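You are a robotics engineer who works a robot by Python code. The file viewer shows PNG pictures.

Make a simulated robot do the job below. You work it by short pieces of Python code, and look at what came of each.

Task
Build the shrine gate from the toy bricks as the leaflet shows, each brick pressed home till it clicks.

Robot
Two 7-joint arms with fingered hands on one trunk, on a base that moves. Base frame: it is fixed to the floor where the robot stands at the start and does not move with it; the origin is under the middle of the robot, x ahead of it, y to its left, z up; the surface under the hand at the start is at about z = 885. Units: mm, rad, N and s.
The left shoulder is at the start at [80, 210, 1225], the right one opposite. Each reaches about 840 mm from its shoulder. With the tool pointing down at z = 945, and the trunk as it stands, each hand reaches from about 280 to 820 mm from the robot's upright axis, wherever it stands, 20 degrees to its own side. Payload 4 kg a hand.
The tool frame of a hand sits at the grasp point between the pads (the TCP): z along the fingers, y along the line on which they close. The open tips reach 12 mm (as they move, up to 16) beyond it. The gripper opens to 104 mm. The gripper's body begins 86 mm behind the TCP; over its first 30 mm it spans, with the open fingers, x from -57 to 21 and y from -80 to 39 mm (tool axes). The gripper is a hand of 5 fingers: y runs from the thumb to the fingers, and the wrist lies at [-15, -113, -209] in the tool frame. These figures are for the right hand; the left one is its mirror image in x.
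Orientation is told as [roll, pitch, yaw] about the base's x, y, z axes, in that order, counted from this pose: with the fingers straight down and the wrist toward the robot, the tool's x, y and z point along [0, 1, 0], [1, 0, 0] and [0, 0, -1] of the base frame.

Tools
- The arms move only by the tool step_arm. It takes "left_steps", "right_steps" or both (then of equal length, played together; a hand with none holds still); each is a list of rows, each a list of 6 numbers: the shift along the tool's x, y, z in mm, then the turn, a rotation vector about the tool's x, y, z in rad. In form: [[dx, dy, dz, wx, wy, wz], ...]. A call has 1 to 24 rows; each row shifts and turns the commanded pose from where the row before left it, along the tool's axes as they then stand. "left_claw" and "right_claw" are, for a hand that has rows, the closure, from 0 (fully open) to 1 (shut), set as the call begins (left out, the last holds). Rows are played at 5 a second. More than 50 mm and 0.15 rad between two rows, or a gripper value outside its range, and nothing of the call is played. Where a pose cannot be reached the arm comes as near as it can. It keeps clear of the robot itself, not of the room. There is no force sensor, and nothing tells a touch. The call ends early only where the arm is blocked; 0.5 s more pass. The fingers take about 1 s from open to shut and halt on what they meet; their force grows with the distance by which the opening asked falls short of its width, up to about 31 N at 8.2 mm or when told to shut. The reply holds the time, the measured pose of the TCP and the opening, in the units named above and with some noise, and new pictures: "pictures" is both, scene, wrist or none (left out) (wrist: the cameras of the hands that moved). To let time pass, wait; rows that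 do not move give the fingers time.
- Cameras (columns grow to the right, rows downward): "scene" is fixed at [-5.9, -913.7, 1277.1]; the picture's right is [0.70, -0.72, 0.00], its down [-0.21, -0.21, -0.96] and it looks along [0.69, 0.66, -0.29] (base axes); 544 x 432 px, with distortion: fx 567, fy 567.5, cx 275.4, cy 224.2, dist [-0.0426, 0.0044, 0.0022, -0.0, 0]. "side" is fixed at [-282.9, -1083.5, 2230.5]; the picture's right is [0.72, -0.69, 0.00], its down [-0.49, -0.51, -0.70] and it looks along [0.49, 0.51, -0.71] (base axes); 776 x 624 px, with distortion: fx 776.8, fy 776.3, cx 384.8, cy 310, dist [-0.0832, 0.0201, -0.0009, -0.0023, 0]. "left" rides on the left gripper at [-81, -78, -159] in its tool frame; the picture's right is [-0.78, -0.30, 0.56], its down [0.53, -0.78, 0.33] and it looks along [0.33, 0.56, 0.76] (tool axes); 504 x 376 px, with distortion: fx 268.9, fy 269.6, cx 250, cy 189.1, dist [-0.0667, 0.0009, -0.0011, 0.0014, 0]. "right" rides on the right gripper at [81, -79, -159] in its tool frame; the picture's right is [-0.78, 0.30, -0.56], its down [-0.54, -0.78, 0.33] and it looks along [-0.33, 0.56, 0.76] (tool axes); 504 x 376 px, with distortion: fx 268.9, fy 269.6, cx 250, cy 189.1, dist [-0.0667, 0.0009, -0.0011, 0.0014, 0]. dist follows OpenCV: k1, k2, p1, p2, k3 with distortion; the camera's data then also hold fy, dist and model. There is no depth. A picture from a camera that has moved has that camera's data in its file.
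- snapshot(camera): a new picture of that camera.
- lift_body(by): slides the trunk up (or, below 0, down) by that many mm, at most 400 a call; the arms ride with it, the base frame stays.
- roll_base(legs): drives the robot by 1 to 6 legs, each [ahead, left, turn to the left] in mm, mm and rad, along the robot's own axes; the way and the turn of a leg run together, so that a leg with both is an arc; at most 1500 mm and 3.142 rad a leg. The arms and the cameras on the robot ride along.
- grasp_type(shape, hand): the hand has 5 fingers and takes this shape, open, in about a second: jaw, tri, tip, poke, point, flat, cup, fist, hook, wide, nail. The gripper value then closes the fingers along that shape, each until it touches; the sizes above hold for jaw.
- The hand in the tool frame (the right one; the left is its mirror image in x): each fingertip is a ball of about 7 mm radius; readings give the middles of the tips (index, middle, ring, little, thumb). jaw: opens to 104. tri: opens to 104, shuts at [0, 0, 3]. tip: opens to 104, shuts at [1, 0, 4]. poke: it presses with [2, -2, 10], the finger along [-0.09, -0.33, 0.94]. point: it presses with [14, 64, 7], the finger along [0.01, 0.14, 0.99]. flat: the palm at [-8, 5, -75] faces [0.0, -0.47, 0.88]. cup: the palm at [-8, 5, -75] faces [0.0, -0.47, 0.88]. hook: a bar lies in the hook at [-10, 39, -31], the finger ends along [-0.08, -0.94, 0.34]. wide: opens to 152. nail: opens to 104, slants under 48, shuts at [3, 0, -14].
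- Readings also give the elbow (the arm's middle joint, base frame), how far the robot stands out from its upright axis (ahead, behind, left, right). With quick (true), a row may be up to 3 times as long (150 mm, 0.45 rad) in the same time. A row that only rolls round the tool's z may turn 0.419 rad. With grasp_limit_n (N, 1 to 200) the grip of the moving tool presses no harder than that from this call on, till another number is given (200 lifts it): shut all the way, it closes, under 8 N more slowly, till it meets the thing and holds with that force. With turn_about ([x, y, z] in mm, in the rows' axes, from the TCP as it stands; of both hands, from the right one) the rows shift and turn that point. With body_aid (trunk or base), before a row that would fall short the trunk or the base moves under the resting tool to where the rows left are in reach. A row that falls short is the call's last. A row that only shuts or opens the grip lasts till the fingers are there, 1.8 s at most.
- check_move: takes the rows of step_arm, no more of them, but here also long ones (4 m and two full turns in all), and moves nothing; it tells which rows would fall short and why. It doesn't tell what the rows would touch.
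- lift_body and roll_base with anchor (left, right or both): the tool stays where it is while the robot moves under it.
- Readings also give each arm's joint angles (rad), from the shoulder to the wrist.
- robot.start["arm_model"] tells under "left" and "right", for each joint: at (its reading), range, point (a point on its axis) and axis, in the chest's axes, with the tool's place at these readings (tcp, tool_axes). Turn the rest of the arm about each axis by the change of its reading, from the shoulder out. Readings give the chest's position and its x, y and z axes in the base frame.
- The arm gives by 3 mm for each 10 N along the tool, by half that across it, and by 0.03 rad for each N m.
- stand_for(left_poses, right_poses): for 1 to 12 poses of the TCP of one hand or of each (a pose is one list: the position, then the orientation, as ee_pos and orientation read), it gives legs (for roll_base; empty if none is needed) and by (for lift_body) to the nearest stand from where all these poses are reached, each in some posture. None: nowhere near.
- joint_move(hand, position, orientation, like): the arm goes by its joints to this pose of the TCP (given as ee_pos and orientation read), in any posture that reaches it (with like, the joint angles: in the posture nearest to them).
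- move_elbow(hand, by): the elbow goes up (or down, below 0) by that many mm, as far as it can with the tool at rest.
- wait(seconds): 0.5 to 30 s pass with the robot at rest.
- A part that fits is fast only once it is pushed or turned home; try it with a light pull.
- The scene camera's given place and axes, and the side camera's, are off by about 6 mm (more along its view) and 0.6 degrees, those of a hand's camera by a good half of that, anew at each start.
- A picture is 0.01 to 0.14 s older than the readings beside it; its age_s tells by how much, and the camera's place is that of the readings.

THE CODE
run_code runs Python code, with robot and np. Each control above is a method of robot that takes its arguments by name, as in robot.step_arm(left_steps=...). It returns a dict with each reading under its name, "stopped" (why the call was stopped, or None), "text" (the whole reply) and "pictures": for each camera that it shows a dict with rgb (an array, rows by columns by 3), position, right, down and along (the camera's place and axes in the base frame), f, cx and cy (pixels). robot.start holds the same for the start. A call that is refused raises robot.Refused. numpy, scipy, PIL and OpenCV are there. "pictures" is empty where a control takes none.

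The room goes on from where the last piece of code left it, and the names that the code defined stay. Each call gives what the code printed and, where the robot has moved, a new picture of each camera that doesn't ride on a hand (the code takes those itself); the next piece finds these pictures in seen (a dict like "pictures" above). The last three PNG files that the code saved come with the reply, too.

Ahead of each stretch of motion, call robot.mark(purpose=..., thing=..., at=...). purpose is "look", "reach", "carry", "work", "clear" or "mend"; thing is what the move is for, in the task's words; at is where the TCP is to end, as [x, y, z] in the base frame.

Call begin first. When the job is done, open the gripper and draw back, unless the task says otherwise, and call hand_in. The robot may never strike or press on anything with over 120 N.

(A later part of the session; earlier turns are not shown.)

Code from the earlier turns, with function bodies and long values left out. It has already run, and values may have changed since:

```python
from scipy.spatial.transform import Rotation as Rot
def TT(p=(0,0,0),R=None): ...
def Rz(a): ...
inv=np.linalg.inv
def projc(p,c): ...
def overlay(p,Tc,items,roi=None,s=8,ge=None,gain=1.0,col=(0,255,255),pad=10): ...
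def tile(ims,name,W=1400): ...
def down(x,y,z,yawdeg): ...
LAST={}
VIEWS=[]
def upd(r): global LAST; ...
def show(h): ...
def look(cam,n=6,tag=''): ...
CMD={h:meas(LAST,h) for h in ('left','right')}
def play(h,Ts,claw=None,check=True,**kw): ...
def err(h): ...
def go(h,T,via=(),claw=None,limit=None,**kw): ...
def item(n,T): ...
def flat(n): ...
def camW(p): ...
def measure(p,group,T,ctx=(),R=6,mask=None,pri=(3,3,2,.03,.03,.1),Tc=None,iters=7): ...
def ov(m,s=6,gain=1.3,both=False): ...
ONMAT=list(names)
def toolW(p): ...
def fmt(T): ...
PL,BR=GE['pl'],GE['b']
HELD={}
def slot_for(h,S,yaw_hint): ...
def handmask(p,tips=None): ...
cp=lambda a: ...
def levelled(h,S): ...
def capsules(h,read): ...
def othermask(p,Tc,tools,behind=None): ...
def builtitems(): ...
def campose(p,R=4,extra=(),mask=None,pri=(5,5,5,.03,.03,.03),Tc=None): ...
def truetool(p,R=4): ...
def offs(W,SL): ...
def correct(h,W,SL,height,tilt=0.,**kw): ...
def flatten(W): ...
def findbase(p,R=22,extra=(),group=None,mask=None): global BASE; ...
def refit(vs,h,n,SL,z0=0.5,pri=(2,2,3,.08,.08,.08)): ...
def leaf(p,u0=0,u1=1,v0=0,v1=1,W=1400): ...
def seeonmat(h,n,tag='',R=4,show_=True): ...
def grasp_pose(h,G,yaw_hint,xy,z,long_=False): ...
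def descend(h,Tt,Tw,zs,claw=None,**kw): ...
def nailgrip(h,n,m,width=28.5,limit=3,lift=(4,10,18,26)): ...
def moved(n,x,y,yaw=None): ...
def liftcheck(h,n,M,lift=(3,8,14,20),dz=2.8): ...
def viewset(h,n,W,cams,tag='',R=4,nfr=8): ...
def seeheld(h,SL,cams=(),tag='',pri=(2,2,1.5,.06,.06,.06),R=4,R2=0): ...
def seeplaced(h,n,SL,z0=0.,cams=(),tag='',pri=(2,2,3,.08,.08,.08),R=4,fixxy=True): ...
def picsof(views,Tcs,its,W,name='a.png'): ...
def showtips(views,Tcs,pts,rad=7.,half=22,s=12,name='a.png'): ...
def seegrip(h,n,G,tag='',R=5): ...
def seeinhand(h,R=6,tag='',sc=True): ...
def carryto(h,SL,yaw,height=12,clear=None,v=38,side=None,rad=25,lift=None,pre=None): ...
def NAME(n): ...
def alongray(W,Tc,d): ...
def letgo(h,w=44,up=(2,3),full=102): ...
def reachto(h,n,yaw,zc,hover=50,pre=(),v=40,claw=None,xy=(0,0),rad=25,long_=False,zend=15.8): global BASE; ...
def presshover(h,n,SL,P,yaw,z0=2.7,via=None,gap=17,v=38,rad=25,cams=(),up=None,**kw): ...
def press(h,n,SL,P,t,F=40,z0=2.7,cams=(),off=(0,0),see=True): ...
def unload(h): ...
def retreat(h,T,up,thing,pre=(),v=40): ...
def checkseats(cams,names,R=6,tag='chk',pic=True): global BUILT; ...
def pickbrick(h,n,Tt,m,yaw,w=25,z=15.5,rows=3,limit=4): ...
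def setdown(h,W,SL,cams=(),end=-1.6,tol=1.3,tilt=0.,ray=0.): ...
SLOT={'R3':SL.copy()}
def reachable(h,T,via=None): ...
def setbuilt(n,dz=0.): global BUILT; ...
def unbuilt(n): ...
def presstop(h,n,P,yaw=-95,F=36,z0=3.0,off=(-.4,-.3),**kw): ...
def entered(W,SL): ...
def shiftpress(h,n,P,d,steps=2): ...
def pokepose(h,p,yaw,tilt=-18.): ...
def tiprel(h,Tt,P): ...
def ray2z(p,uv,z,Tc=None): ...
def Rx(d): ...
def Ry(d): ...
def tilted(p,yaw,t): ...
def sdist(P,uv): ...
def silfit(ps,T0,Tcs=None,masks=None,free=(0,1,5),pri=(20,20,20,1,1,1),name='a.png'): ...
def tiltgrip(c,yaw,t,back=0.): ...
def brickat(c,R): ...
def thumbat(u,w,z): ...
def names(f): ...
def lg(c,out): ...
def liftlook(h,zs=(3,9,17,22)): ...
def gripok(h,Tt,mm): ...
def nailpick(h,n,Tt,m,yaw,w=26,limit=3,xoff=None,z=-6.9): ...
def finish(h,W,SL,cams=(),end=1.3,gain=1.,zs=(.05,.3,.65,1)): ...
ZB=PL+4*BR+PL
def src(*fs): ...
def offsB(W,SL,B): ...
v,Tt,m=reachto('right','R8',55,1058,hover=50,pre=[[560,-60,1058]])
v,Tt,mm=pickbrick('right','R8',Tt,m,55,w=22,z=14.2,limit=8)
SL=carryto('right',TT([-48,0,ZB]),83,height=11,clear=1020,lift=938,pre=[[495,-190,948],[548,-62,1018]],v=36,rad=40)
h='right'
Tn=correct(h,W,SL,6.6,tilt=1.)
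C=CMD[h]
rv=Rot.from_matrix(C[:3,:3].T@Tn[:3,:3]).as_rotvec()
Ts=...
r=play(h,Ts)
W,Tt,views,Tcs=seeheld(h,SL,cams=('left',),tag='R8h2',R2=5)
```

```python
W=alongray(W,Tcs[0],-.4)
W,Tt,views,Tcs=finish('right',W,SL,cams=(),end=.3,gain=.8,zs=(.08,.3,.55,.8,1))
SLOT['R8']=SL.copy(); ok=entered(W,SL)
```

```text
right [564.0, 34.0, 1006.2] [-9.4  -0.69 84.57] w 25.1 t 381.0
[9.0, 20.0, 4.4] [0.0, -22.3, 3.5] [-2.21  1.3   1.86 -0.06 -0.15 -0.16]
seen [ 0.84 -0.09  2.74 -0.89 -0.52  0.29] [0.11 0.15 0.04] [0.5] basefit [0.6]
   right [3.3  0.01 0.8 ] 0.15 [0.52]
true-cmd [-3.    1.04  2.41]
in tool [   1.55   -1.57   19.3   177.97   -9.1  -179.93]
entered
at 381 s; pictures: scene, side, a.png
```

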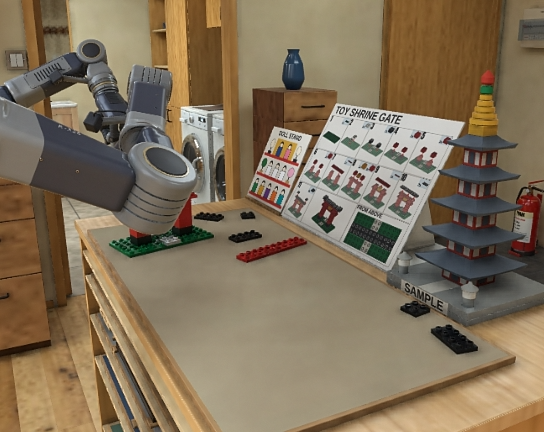

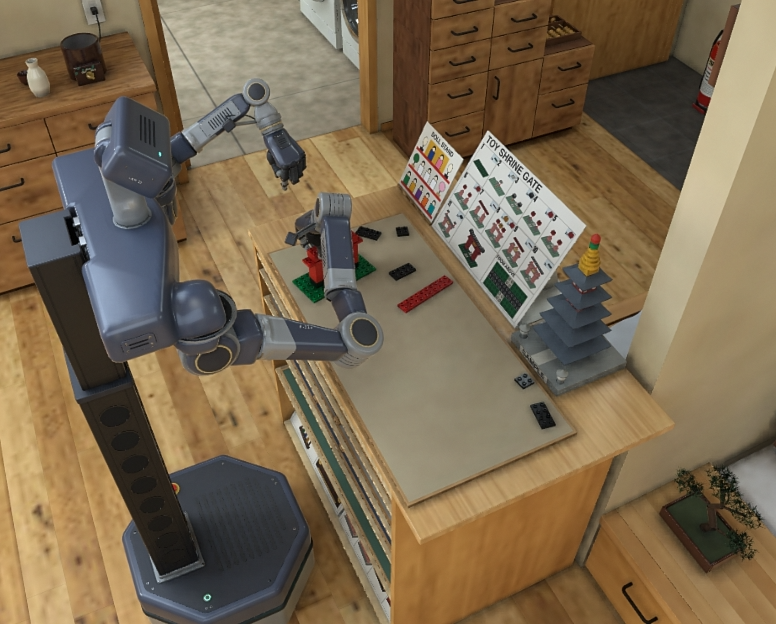

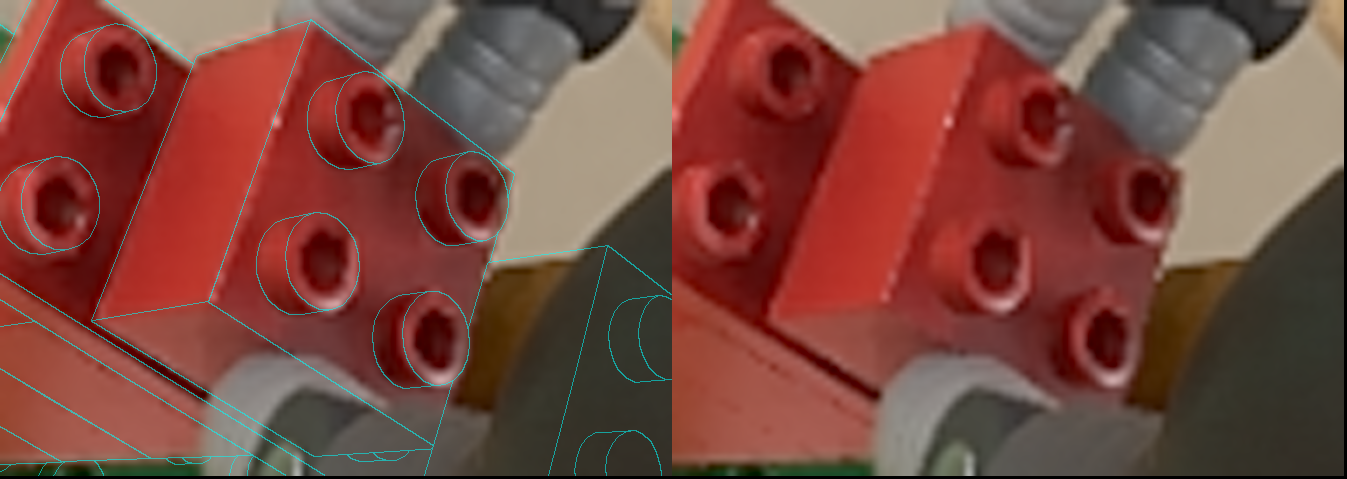

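```python
letgo('right',up=(2,3)); setbuilt('R8',3.2)
WAITR=down(528,-190,1032,76)
C=CMD['right']; robot.mark(purpose='clear',thing=NAME('R8'),at=[528.,-190.,1032.])
r=go('right',WAITR,via=[[C[0,3]-3,C[1,3],1048],[552,-45,1046]],rad=20,v=38,turn=(.15,1)); print(r['right_elbow'])
findbase(look('left'),R=8)
out=presstop('left','R8',[-48,0,ZB+BR],F=35,z0=3.2,off=(0,.8),v=36,rad=25,cams=())
```

```text
right [564.6, 33.2, 1006.6] [-9.28 -0.57 84.68] w 32.0 t 381.8
right [526.4, -188.7, 1033.4] [-0.29  0.06 76.03] w 45.0 t 384.1
  meas-cmd [-1.6   1.3   1.4  -0.12 -0.26  0.03]
[277.9, -425.2, 1089.6]
BASE [611.38  26.59 895.21   0.11   0.02  -5.62] 0.37
left [566.8, 34.0, 1026.7] [ -0.06 -18.39 -95.11] w 0.0 t 386.2
  meas-cmd [-0.51  1.66  1.34 -0.39  0.09 -0.13]
[-1.9, -0.2, 3.5] [397.3, 381.2, 1046.9]
seen [ 0.82 -0.91  2.68 -1.66 -0.96  0.54] [0.08 0.1  0.05] [0.37] basefit [0.43]
   left [ 3.59 -1.28 -0.15] 0.13 [0.41]
true-cmd [-0.92 -2.07  1.34]
tip rel [ 0.97 -2.   20.05]
left [566.7, 34.3, 1012.3] [  0.   -19.42 -94.88] w 0.0 t 388.3
  meas-cmd [ 0.21  0.62 13.64 -1.42  0.12  0.12]
seen [-0.07  1.37  1.3   1.02 -0.9   0.05] [0.26 0.42 0.38] [0.55] basefit [0.4]
   left [-0.18  0.36  0.8 ] 0.17 [0.56]
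true-cmd [-1.01 -1.43 14.07]
tip rel [-0.12 -0.17  6.11]
at 388 s; pictures: scene, side, a.png
```

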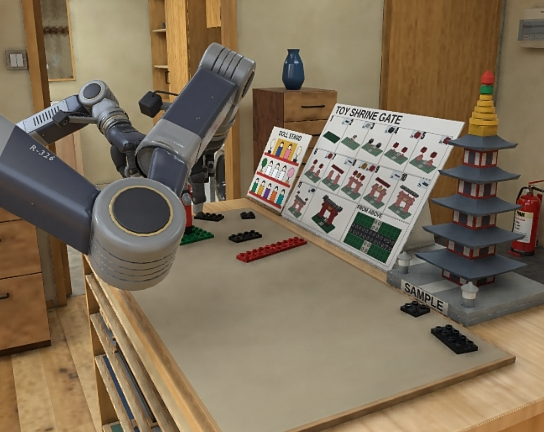

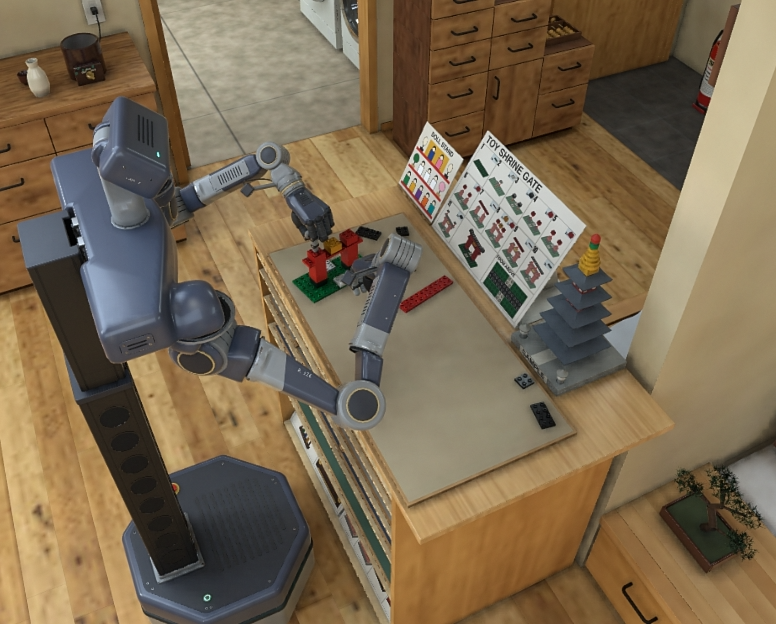

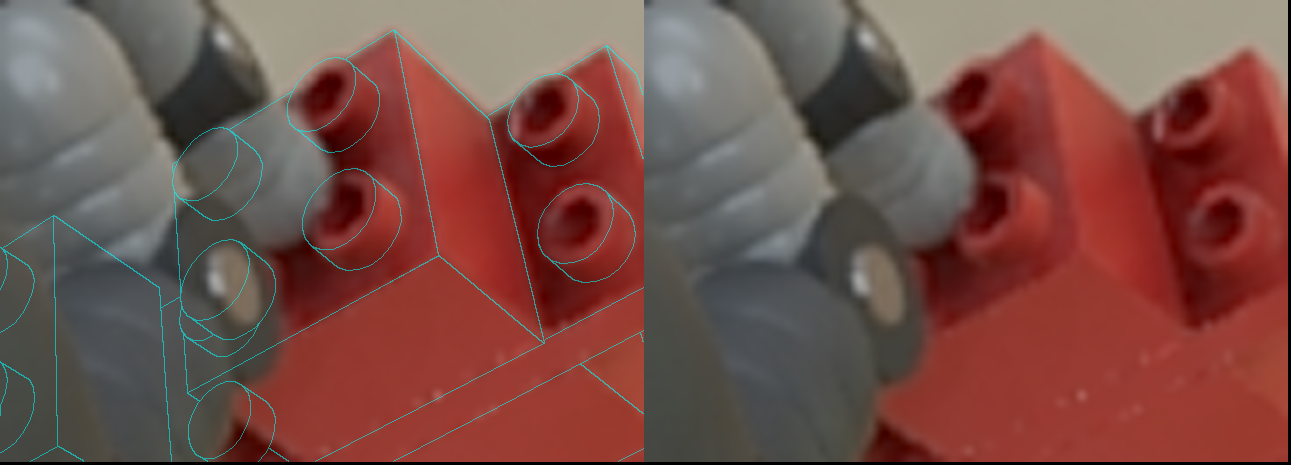

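```python
play('left',unload('left'),check=False)
out=presstop('left','Y',[0,0,ZB+BR],F=35,z0=3.3,off=(0,.8),up=1030,v=26,rad=15)
```

```text
left [614.3, 29.1, 1027.4] [ -0.17 -18.33 -95.17] w 0.0 t 391.8
  meas-cmd [-0.78  1.46  1.94 -0.32  0.19 -0.22]
[-1.9, -0.2, 3.5] [425.8, 369.4, 1063.8]
seen [ 0.21  0.12  3.88 -0.35 -1.61  0.45] [0.21 0.15 0.3 ] [0.39] basefit [0.39]
   left [ 3.91 -0.81 -1.  ] 0.12 [0.4]
true-cmd [-2.77 -1.63  1.55]
tip rel [-0.93 -1.74 20.38]
left [614.9, 28.7, 1011.9] [  0.17 -19.25 -94.71] w 0.0 t 393.9
  meas-cmd [-1.22  0.16 13.47 -1.26 -0.06  0.34]
seen [ 0.48 -0.53 -0.27 -0.24 -1.16  0.5 ] [0.27 0.19 0.32] [0.55] basefit [0.39]
   left [ 0.36 -0.28 -0.75] 0.14 [0.55]
true-cmd [-1.7  -1.86 13.39]
tip rel [ 1.14 -0.92  5.19]
at 394 s; pictures: scene, side, a.png
```

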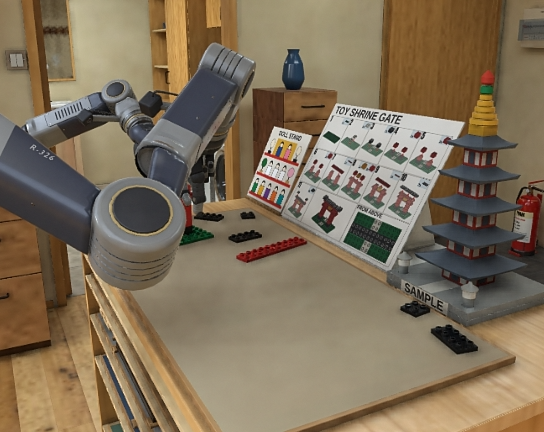

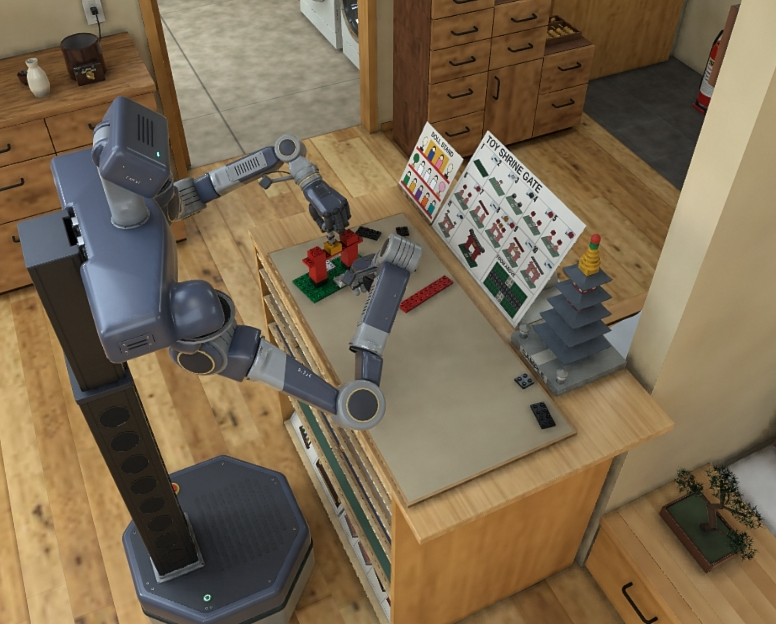

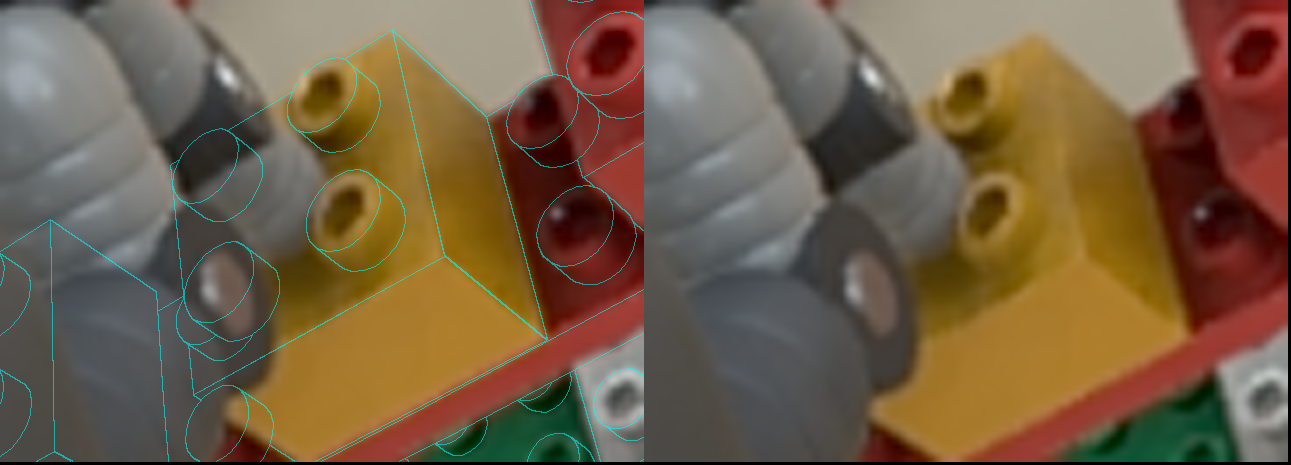

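```python
play('left',unload('left'),check=False)
out=presstop('left','R7',[48,0,ZB+BR],F=35,z0=3.3,off=(0,.8),up=1030,v=26,rad=15)
```

```text
left [663.1, 23.9, 1027.3] [ -0.23 -18.45 -95.17] w 0.0 t 396.6
  meas-cmd [ 0.25  0.97  1.84 -0.43  0.26 -0.24]
[-2.6, 1.8, 2.3] [462.2, 352.3, 1079.5]
seen [ 0.8  -0.87  2.83 -1.21 -2.93  0.37] [0.1  0.13 0.06] [0.42] basefit [0.39]
   left [ 3.82 -1.13 -2.31] 0.14 [0.44]
true-cmd [-1.73 -1.7   1.71]
tip rel [ 0.12 -1.72 20.53]
left [663.1, 24.7, 1012.8] [  0.23 -19.19 -95.  ] w 0.0 t 398.6
  meas-cmd [ 0.26  0.78 14.52 -1.21 -0.11  0.08]
seen [-0.73  1.85  1.31  1.09  0.02  1.2 ] [0.29 0.48 0.36] [0.55] basefit [0.4]
   left [-0.12  0.27  0.31] 0.15 [0.56]
true-cmd [-1.45 -1.7  13.91]
tip rel [ 0.32 -0.76  5.55]
at 399 s; pictures: scene, side, a.png
```

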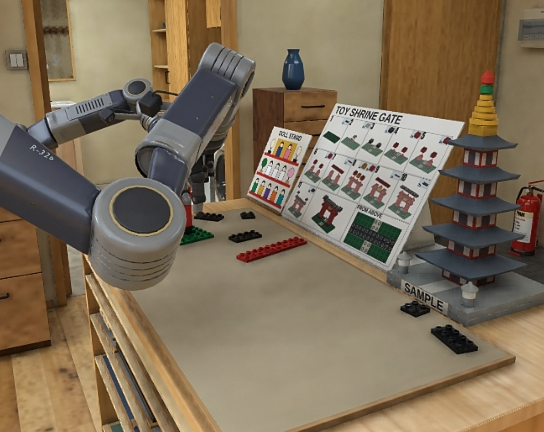

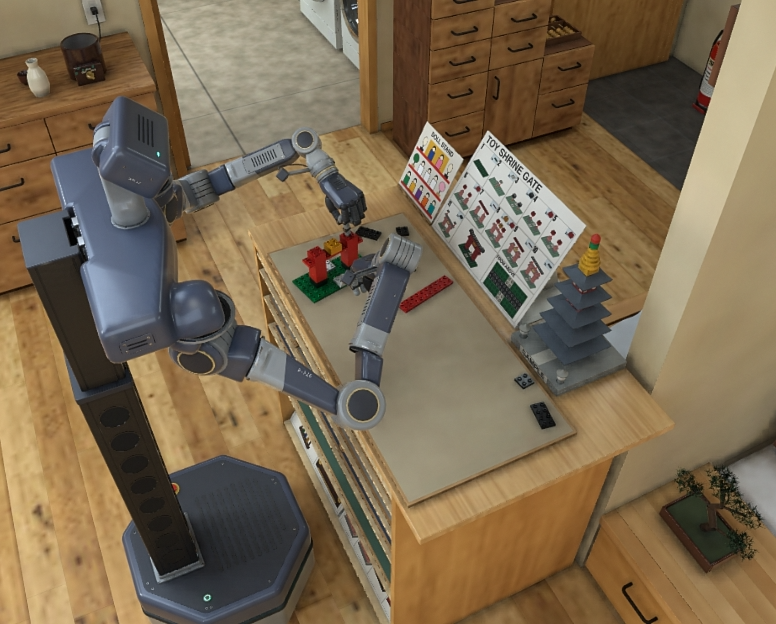

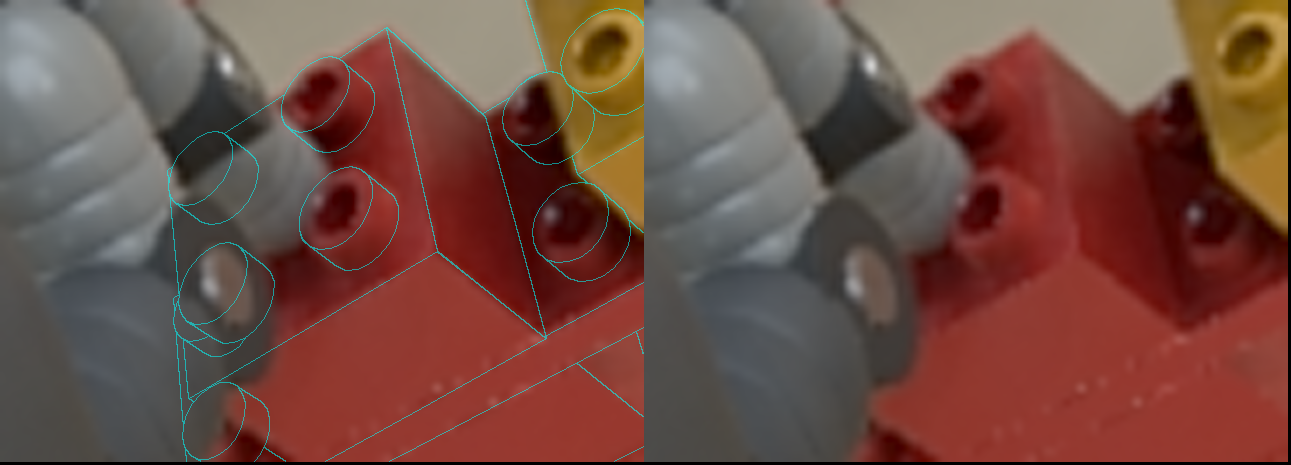

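```python
r=retreat('left',down(676,-8,1052,-94),1046,NAME('R7'),v=30)
robot.mark(purpose='reach',thing=NAME('L1'),at=[730.,-178.,888.])
upd(robot.grasp_type(shape='nail',hand='left')); show('left')
findbase(look('right'),R=8)
v,Tt,m=reachto('left','L1',-93,1050,hover=42,claw=1-41/104,long_=True,zend=-6.9,v=36)
print(flat('K4b')[:2,3],fmt(flat('K4b')))
```

```text
left [676.0, -8.0, 1053.7] [ -0.17  -0.11 -94.19] w 0.0 t 401.2
[514.7, 317.1, 1155.9]
left [676.1, -8.0, 1053.6] [ -0.17  -0.23 -94.19] w 95.9 t 402.1
BASE [612.24  28.2  895.6   -0.22  -0.04  -5.7 ] 0.39
left [732.0, -178.4, 938.6] [  0.    -0.29 -92.99] w 41.3 t 404.8
  meas-cmd [ 0.19 -0.78  3.   -0.29  0.01 -0.03]
[[-1.2, 28.6, -14.1], [8.7, -4.2, -47.1]] [-1.0, -28.0, -15.2] [535.6, 147.7, 1138.8]
L1 [ 730.15 -177.51  895.13   -0.08   -0.08   -2.96] 0.37 in tool [  -1.37   -1.82   43.55 -179.76    0.23    0.18] true-cmd [-0.25 -1.54  3.09] [('L1', 0.8)]
[745.82926548 -81.08411386] [745.83 -81.08 895.11   0.     0.    -8.82]
at 405 s; pictures: scene, side, b.png
```

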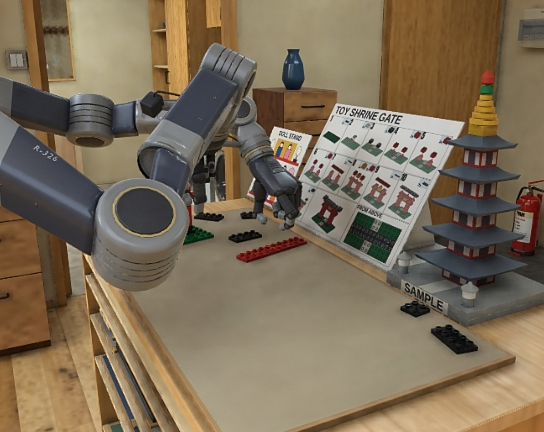

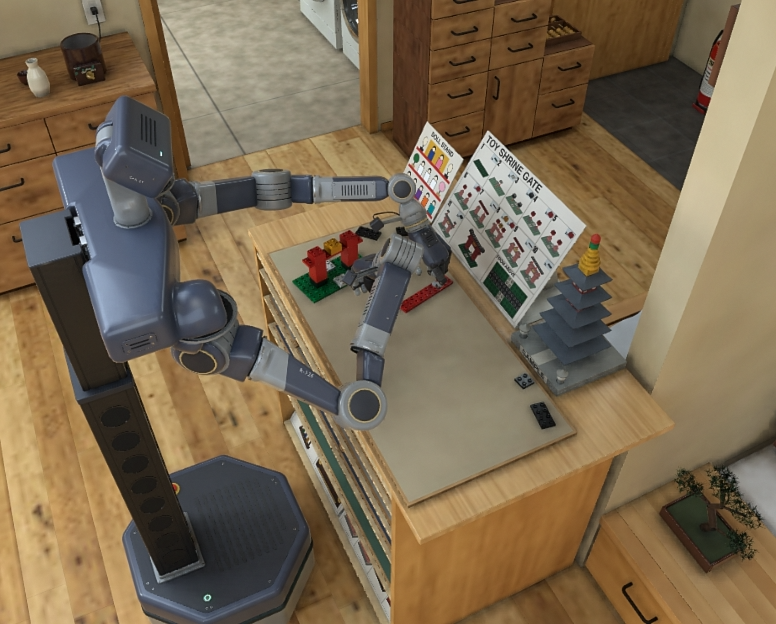

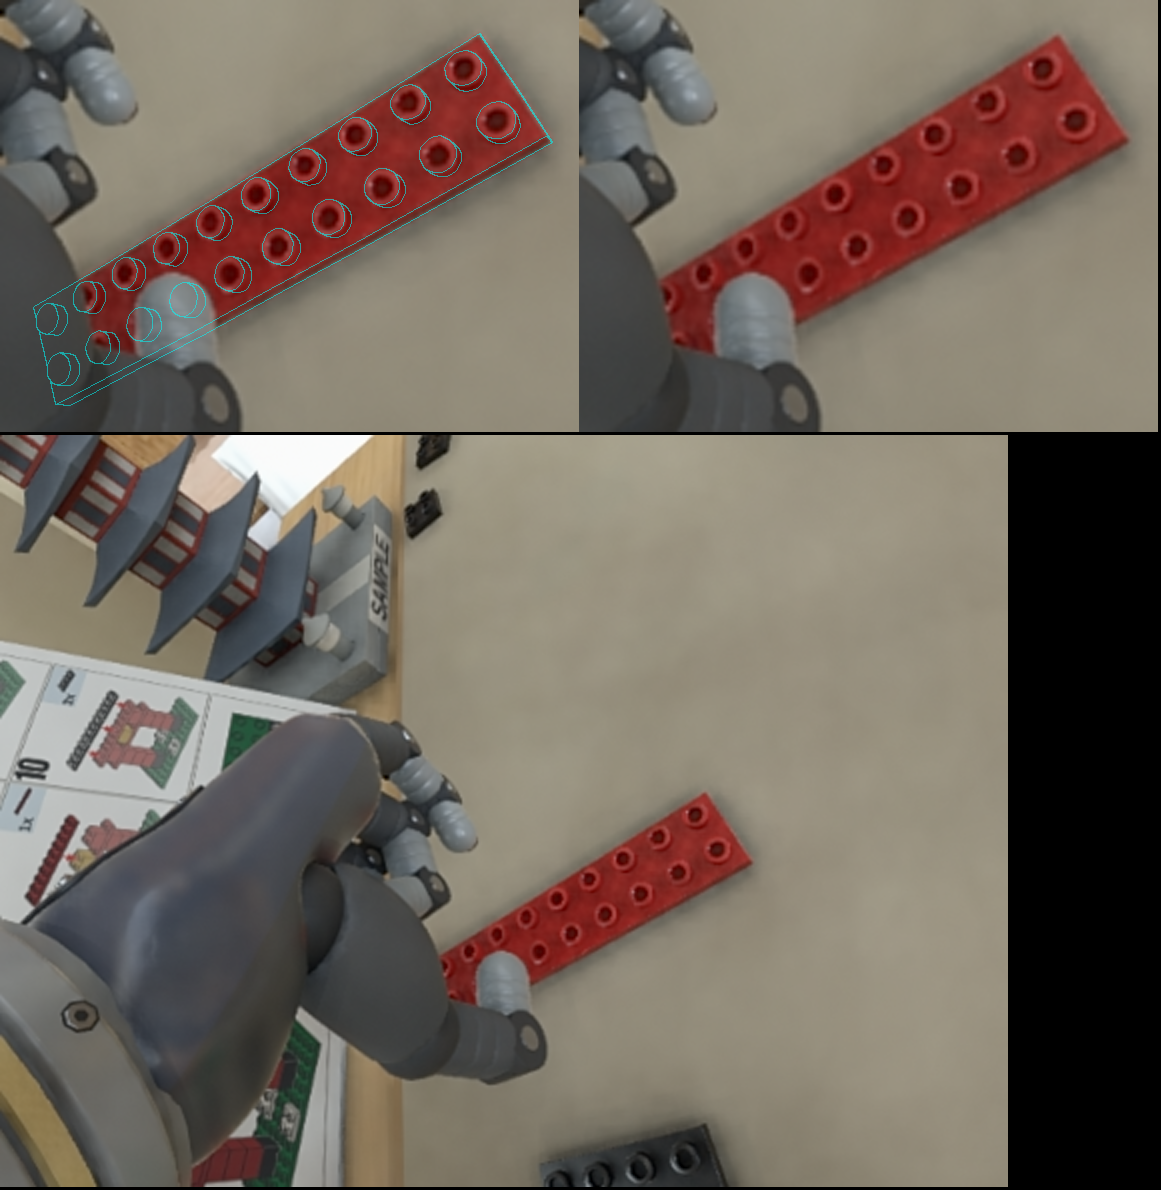

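```python
for p in VIEWS:
    if p['cam'] in('left','right') and any(k in p['tag'] for k in('L2','G1','G2','deep','prop')) :
        rd=p['read']; h=p['cam']
        print(p['i'],h,p['tag'],rd['time'],rd[h+'_ee_pos'],np.degrees(rd[h+'_orientation']).round(0),rd[h+'_grip_width'],rd[h+'_fingertips'][0],rd[h+'_fingertips'][4])
```

```text
4 left hoverG1 6.3 [704.9, 131.8, 962.0] [ -0.   0. -61.] 45.7 [-8.9, 29.7, 3.8] [0.1, -30.9, 3.2]
7 left atG1 7.6 [702.1, 132.8, 906.3] [  0.  -0. -62.] 45.4 [-8.9, 29.7, 3.8] [0.1, -30.9, 3.2]
8 left gripG1 8.3 [702.2, 132.7, 906.6] [  0.  -0. -62.] 29.2 [-9.1, 22.7, 3.6] [-0.5, -23.5, 3.2]
9 left overG1 10.6 [612.3, 54.6, 928.2] [ -0.  -0. -94.] 0.2 [-8.6, 3.3, 4.0] [-0.2, -2.3, 1.8]
48 left overG1b 56.3 [614.2, 49.5, 909.2] [ -0.  -0. -95.] 25.2 [-2.4, 18.9, -14.1] [-2.2, -21.9, -14.8]
72 right hoverG2 80.5 [644.6, -230.3, 934.9] [ 0.  0. -1.] 41.2 [1.0, 27.1, -13.5] [0.8, -27.7, -14.4]
75 right atG2 81.7 [645.0, -234.0, 887.3] [-0. -0. -1.] 41.3 [0.8, 28.5, -13.9] [0.8, -27.7, -14.4]
76 right liftG2 84.7 [642.4, -234.3, 911.2] [-0. -0. -1.] 27.9 [2.2, 21.5, -12.4] [1.8, -21.2, -15.1]
78 right atG2b 86.3 [645.1, -251.7, 888.5] [-0. -0. -1.] 41.6 [2.4, 27.9, -13.4] [0.8, -27.8, -15.5]
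79 right gripG2 87.8 [645.3, -251.9, 887.6] [ 0.  0. -1.] 27.6 [2.2, 19.2, -14.4] [2.5, -22.1, -15.9]
80 right liftG2 89.1 [645.1, -252.8, 906.7] [-0.  0. -1.] 24.5 [2.9, 19.0, -14.0] [2.7, -20.1, -15.6]
88 right G2rel 95.4 [613.0, -11.5, 944.5] [-1.  1. -2.] 40.9 [1.1, 28.0, -14.2] [0.5, -29.3, -15.3]
90 right G2poke 98.7 [607.8, -4.9, 930.0] [ -0. -18.  -5.] 0.0 [2.2, 0.9, 3.5] [5.9, -3.2, -40.9]
92 right G2p1 100.3 [607.9, -11.1, 919.3] [ -0. -18.  -5.] 0.0 [2.2, 0.9, 3.5] [5.9, -3.2, -40.9]
94 right G2p2 101.5 [607.1, -9.6, 912.6] [  0. -19.  -5.] 0.0 [2.2, 0.9, 3.5] [5.9, -3.2, -40.9]
96 left G2done 105.8 [641.8, 206.7, 990.8] [  0.  -0. -95.] 0.2 [-2.7, 1.7, 2.9] [-5.5, -2.9, -41.4]
97 right G2done 105.8 [605.1, -48.2, 975.9] [ 0.  0. 10.] 95.3 [8.0, 54.6, 4.1] [-0.2, -54.8, 3.1]
220 right preL2 284.2 [606.4, -454.8, 918.1] [ -0.   0. -19.] 42.3 [0.6, 27.0, -13.9] [2.0, -27.5, -14.4]
226 right gripL2 300.0 [607.2, -452.3, 887.5] [  0.  -0. -20.] 29.3 [2.4, 21.7, -13.3] [2.3, -21.1, -15.8]
228 right liftL2 301.4 [606.6, -452.2, 901.4] [  0.   0. -20.] 27.5 [1.5, 20.7, -14.5] [2.3, -21.1, -15.8]
230 right L2mid 306.1 [597.0, -123.7, 915.2] [ 0.  0. 82.] 26.9 [1.5, 20.7, -14.5] [2.3, -21.1, -15.8]
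233 right L2m2 306.1 [597.0, -123.7, 915.2] [ 0.  0. 82.] 26.9 [1.5, 20.7, -14.5] [2.3, -21.1, -15.8]
237 right L2prop 309.3 [581.8, -162.0, 896.7] [ 0.  0. 83.] 40.2 [-0.1, 26.9, -13.2] [2.4, -28.2, -14.9]
239 right L2regrip 312.2 [582.3, -161.5, 889.8] [ 0.  0. 83.] 25.6 [2.3, 19.8, -12.9] [1.4, -22.3, -14.4]
240 right liftL2 313.6 [584.1, -161.3, 908.2] [ 0.  0. 82.] 25.7 [2.3, 19.8, -12.9] [1.4, -22.3, -14.4]
242 right L2h 316.0 [613.8, 23.6, 981.8] [ 5.  0. 84.] 25.7 [2.3, 19.8, -12.9] [1.4, -22.3, -14.4]
244 right L2h2 316.9 [616.9, 25.0, 971.6] [ 5.  0. 84.] 25.7 [2.3, 19.8, -12.9] [1.4, -22.3, -14.4]
246 right L2set 317.9 [615.6, 26.7, 970.7] [ 5.  0. 83.] 26.4 [1.9, 19.8, -14.5] [1.4, -22.3, -14.4]
249 left L2rel 325.3 [639.8, 235.8, 1035.0] [ -0.  -0. -95.] 0.0 [-2.4, 1.6, 2.7] [-6.1, -2.8, -41.0]
250 left L2rel 325.3 [639.8, 235.8, 1035.0] [ -0.  -0. -95.] 0.0 [-2.4, 1.6, 2.7] [-6.1, -2.8, -41.0]
251 left phL2 327.3 [565.6, 31.7, 1006.8] [ -0. -18. -95.] 0.0 [-2.4, 1.6, 2.7] [-6.1, -2.8, -41.0]
252 left ppL2 329.3 [567.4, 32.7, 993.9] [  0. -19. -95.] 0.0 [-1.6, 0.1, 2.4] [-6.1, -2.8, -41.0]
253 left phL2 332.7 [663.9, 20.1, 1007.4] [  0. -18. -95.] 0.0 [-1.7, 1.8, 3.1] [-6.1, -2.8, -41.0]
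254 left ppL2 334.5 [663.4, 21.1, 993.0] [  0. -19. -95.] 0.0 [-1.9, -0.2, 3.5] [-6.1, -2.8, -41.0]
at 405 s; pictures: none, as the robot has not moved
```

```python
v,Tt,mm=nailpick('left','L1',Tt,m,-93,xoff=-2.0)
q=fmt(inv(Tt)@mm['W']); print(q)
if 25<LAST['left_grip_width']<32 and abs(q[0]+2)<2.5:
    robot.mark(purpose='carry',thing=NAME('L1'),at=[753.,-82.,900.])
    v,Tt,mm=liftcheck('left','L1',HELD['left'][1],lift=(2,5,10,16,21),dz=1.5)
```

```text
left [733.1, -176.7, 887.7] [  0.11   0.06 -93.05] w 41.4 t 406.1
[-1.2, 28.6, -14.1] [-1.0, -28.0, -15.2] [ 0.73 -0.23  2.56 -0.26  0.05  0.09]
left [733.1, -176.5, 887.7] [  0.11   0.17 -93.05] w 27.7 t 407.9
  tips [[-1.5, 19.6, -14.1], [8.9, -2.9, -52.9]] [-2.1, -22.4, -14.8] err [ 0.73 -0.03  2.56 -0.14  0.05  0.09]
held [ -2.07  -1.53  -6.07 179.22   0.31   0.23] 0.43 [0.03 0.06 0.07] moved [-0.78  0.64 -0.74 -0.7  -0.23 -0.01]
[ -2.07  -1.53  -6.07 179.22   0.31   0.23]
left [731.9, -176.4, 907.8] [  0.11   0.17 -93.05] w 25.5 t 409.3
[-3.4, 20.5, -12.6] [-2.2, -21.4, -15.1]
held [  -1.34   -4.4    -5.28 -174.31    1.47    0.86] 0.97 [0.23 0.37 0.59]
at 409 s; pictures: scene, side, a.png
```

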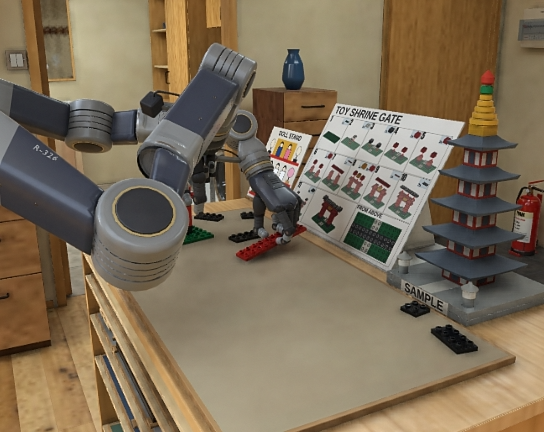

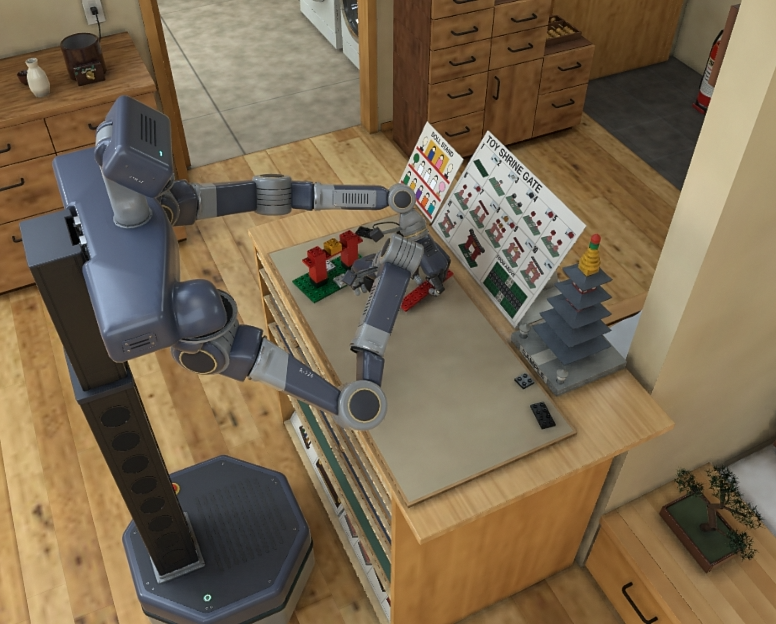

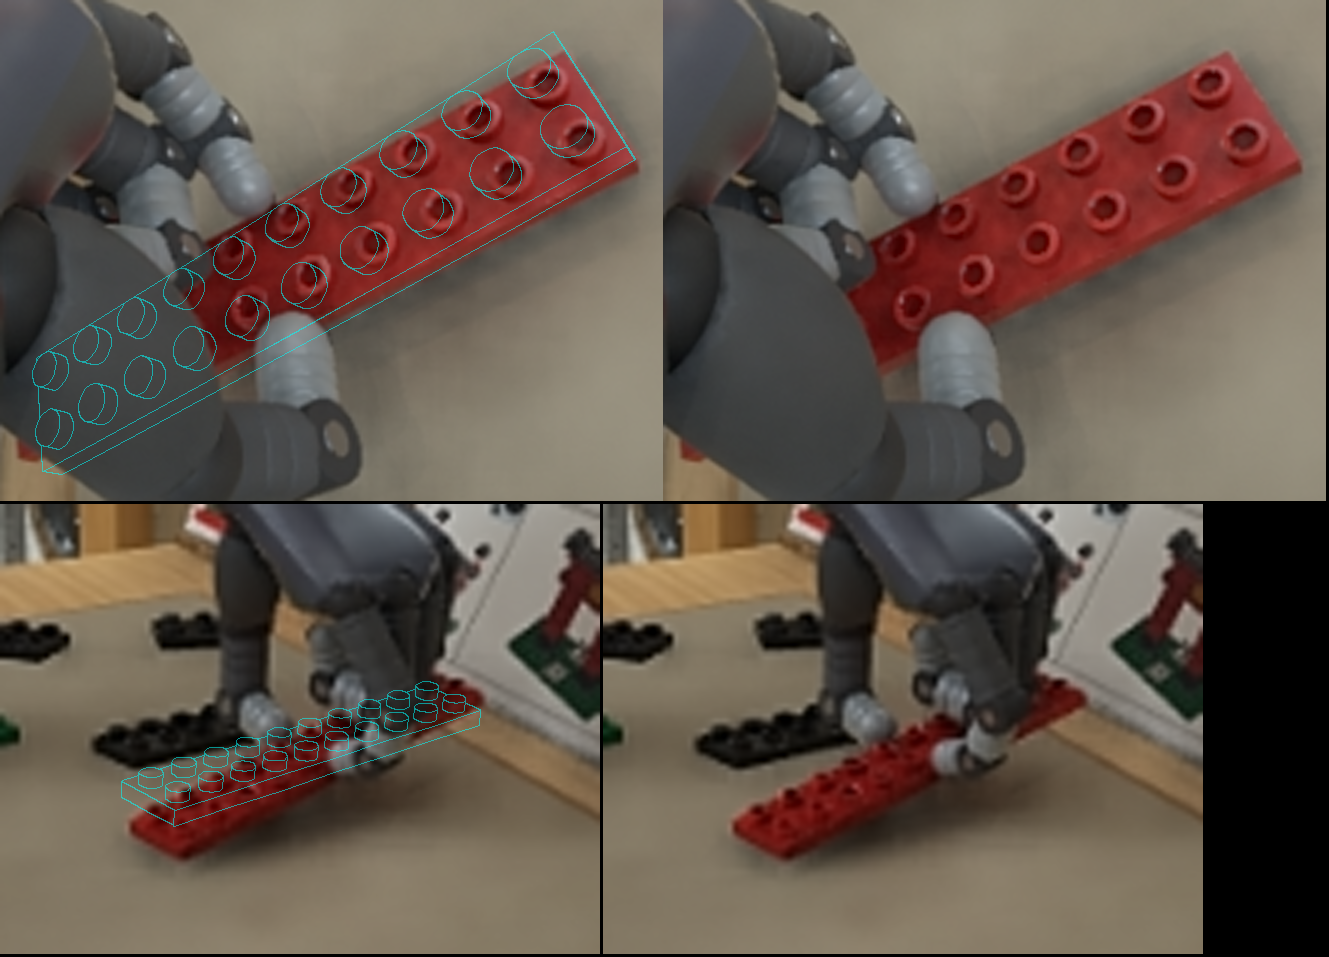

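```python
def fitheld(h,n,v,guesses,R=6,pri=(3,3,3,.15,.15,.1)):
    Tt=toolW(v); best=None
    for g in guesses:
        mm=measure(v,[item(n,np.eye(4))],Tt@g,R=R,pri=pri,iters=15)
        print(fmt(inv(Tt)@mm['W']),round(mm['rms'],2))
        if best is None or mm['rms']<best['rms']: best=mm
    return Tt,best
v=look('left',8,tag='L1lift')
F0=TT(R=Rot.from_euler('x',180,degrees=True).as_matrix())
gs=[TT([-2,-1,-9],Rot.from_euler('y',a,degrees=True).as_matrix())@TT([0,0,6])@F0 for a in(4,7,10,13)]
Tt,mm=fitheld('left','L1',v,gs)
print(fmt(mm['W']), [(mm['W']@[x,0,0,1])[:3].round(1) for x in(-80,0,80)])
s=look('scene',10); c=projc(s,(inv(camW(s))@mm['W'])[:3,3]).astype(int)
o,im=overlay(s,camW(s),mm['items']+[item('K4b',flat('K4b'))],roi=[c[0]-60,c[1]-35,c[0]+50,c[1]+30],s=6)
tile([ov(mm,3,both=True),o,im],'a.png')
```

```text
[  -1.47   -1.67   -2.74 -176.73    9.66    0.79] 0.5
[  -1.49   -1.76   -2.96 -176.78    9.93    0.67] 0.5
[  -1.46   -1.81   -3.12 -176.9    10.27    0.51] 0.5
[  -1.45   -1.82   -3.14 -176.87   10.42    0.46] 0.51
[ 730.02 -175.75  912.22    3.32   -9.76   -3.65] [array([ 651.3, -170.7,  898.7]), array([ 730. , -175.8,  912.2]), array([ 808.7, -180.8,  925.8])]
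at 409 s; pictures: a.png
```

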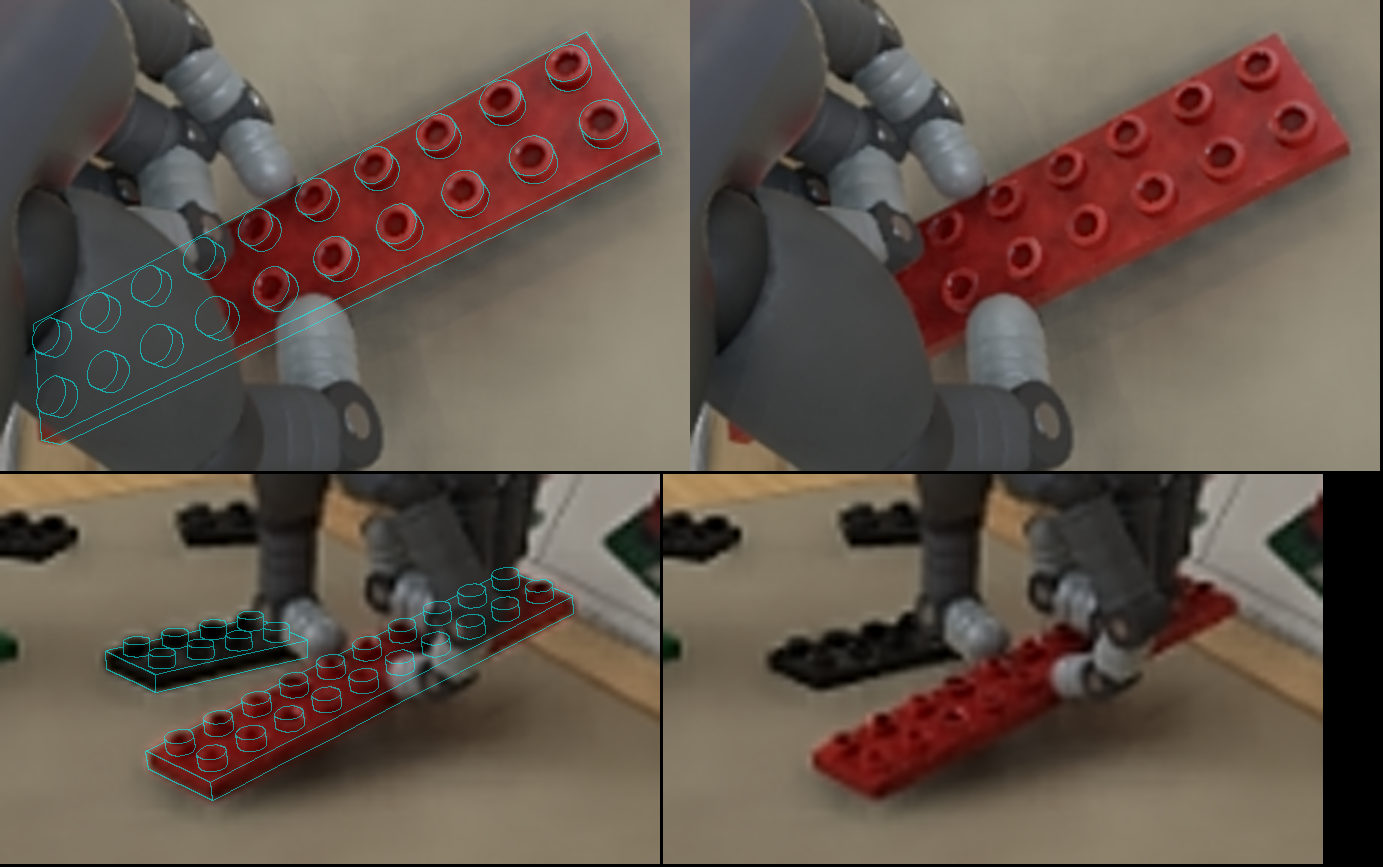

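```python
h='left'; HELD[h]=['L1',mm['M']]
if 'L1' in ONMAT: ONMAT.remove('L1')
Wp=mm['W']; C=CMD[h]
tgt=(flat('K4b')@[-8,0,10.8-.6,1])[:3]; Rr=Rz(np.radians(-3))
Tn=TT(tgt+Rr@(C[:3,3]-Wp[:3,3]),Rr@C[:3,:3])
robot.mark(purpose='carry',thing=NAME('L1'),at=[float(x) for x in Tn[:3,3]])
zc=C[2,3]+4.5
r=go(h,Tn,via=[[C[0,3]+1,C[1,3]+18,zc],[Tn[0,3],Tn[1,3]-2,zc]],v=17,rad=7,turn=(0,.8)); print(r['left_fingertips'][0],r['left_fingertips'][4],r['left_elbow'])
v=look('left',8,tag='L1prop')
gs=[TT([-2,-1,-9],Rot.from_euler('y',a,degrees=True).as_matrix())@TT([0,0,6])@F0 for a in(0,4,8)]
Tt,mm=fitheld('left','L1',v,gs)
print(fmt(mm['W']), [(mm['W']@[x,0,0,1])[:3].round(1) for x in(-80,0,80)],fmt(inv(flat('K4b'))@mm['W']))
s=look('scene',10); c=projc(s,(inv(camW(s))@mm['W'])[:3,3]).astype(int)
o,im=overlay(s,camW(s),mm['items']+[item('K4b',flat('K4b'))],roi=[c[0]-60,c[1]-35,c[0]+50,c[1]+30],s=6)
tile([ov(mm,3,both=True),o,im],'a.png')
```

```text
left [739.9, -80.1, 901.6] [  0.11   0.17 -96.37] w 26.2 t 411.4
  meas-cmd [-0.33  0.6   2.37 -0.14  0.05 -0.23]
[-1.9, 20.0, -14.0] [-1.2, -23.1, -15.0] [530.2, 220.2, 1113.5]
[  -2.33   -1.99   -3.53 -179.4     0.43    0.04] 0.49
[  -2.15   -1.8    -3.39 -179.7     0.85   -0.12] 0.49
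[  -1.98   -1.91   -3.59 -179.75    1.53   -0.51] 0.5
[737.8  -78.54 906.16   0.75  -0.59  -6.23] [array([658.3, -69.9, 905.3]), array([737.8, -78.5, 906.2]), array([817.3, -87.2, 907. ])] [-8.32  1.28 11.05  0.75 -0.59  2.59]
at 411 s; pictures: scene, side, a.png
```

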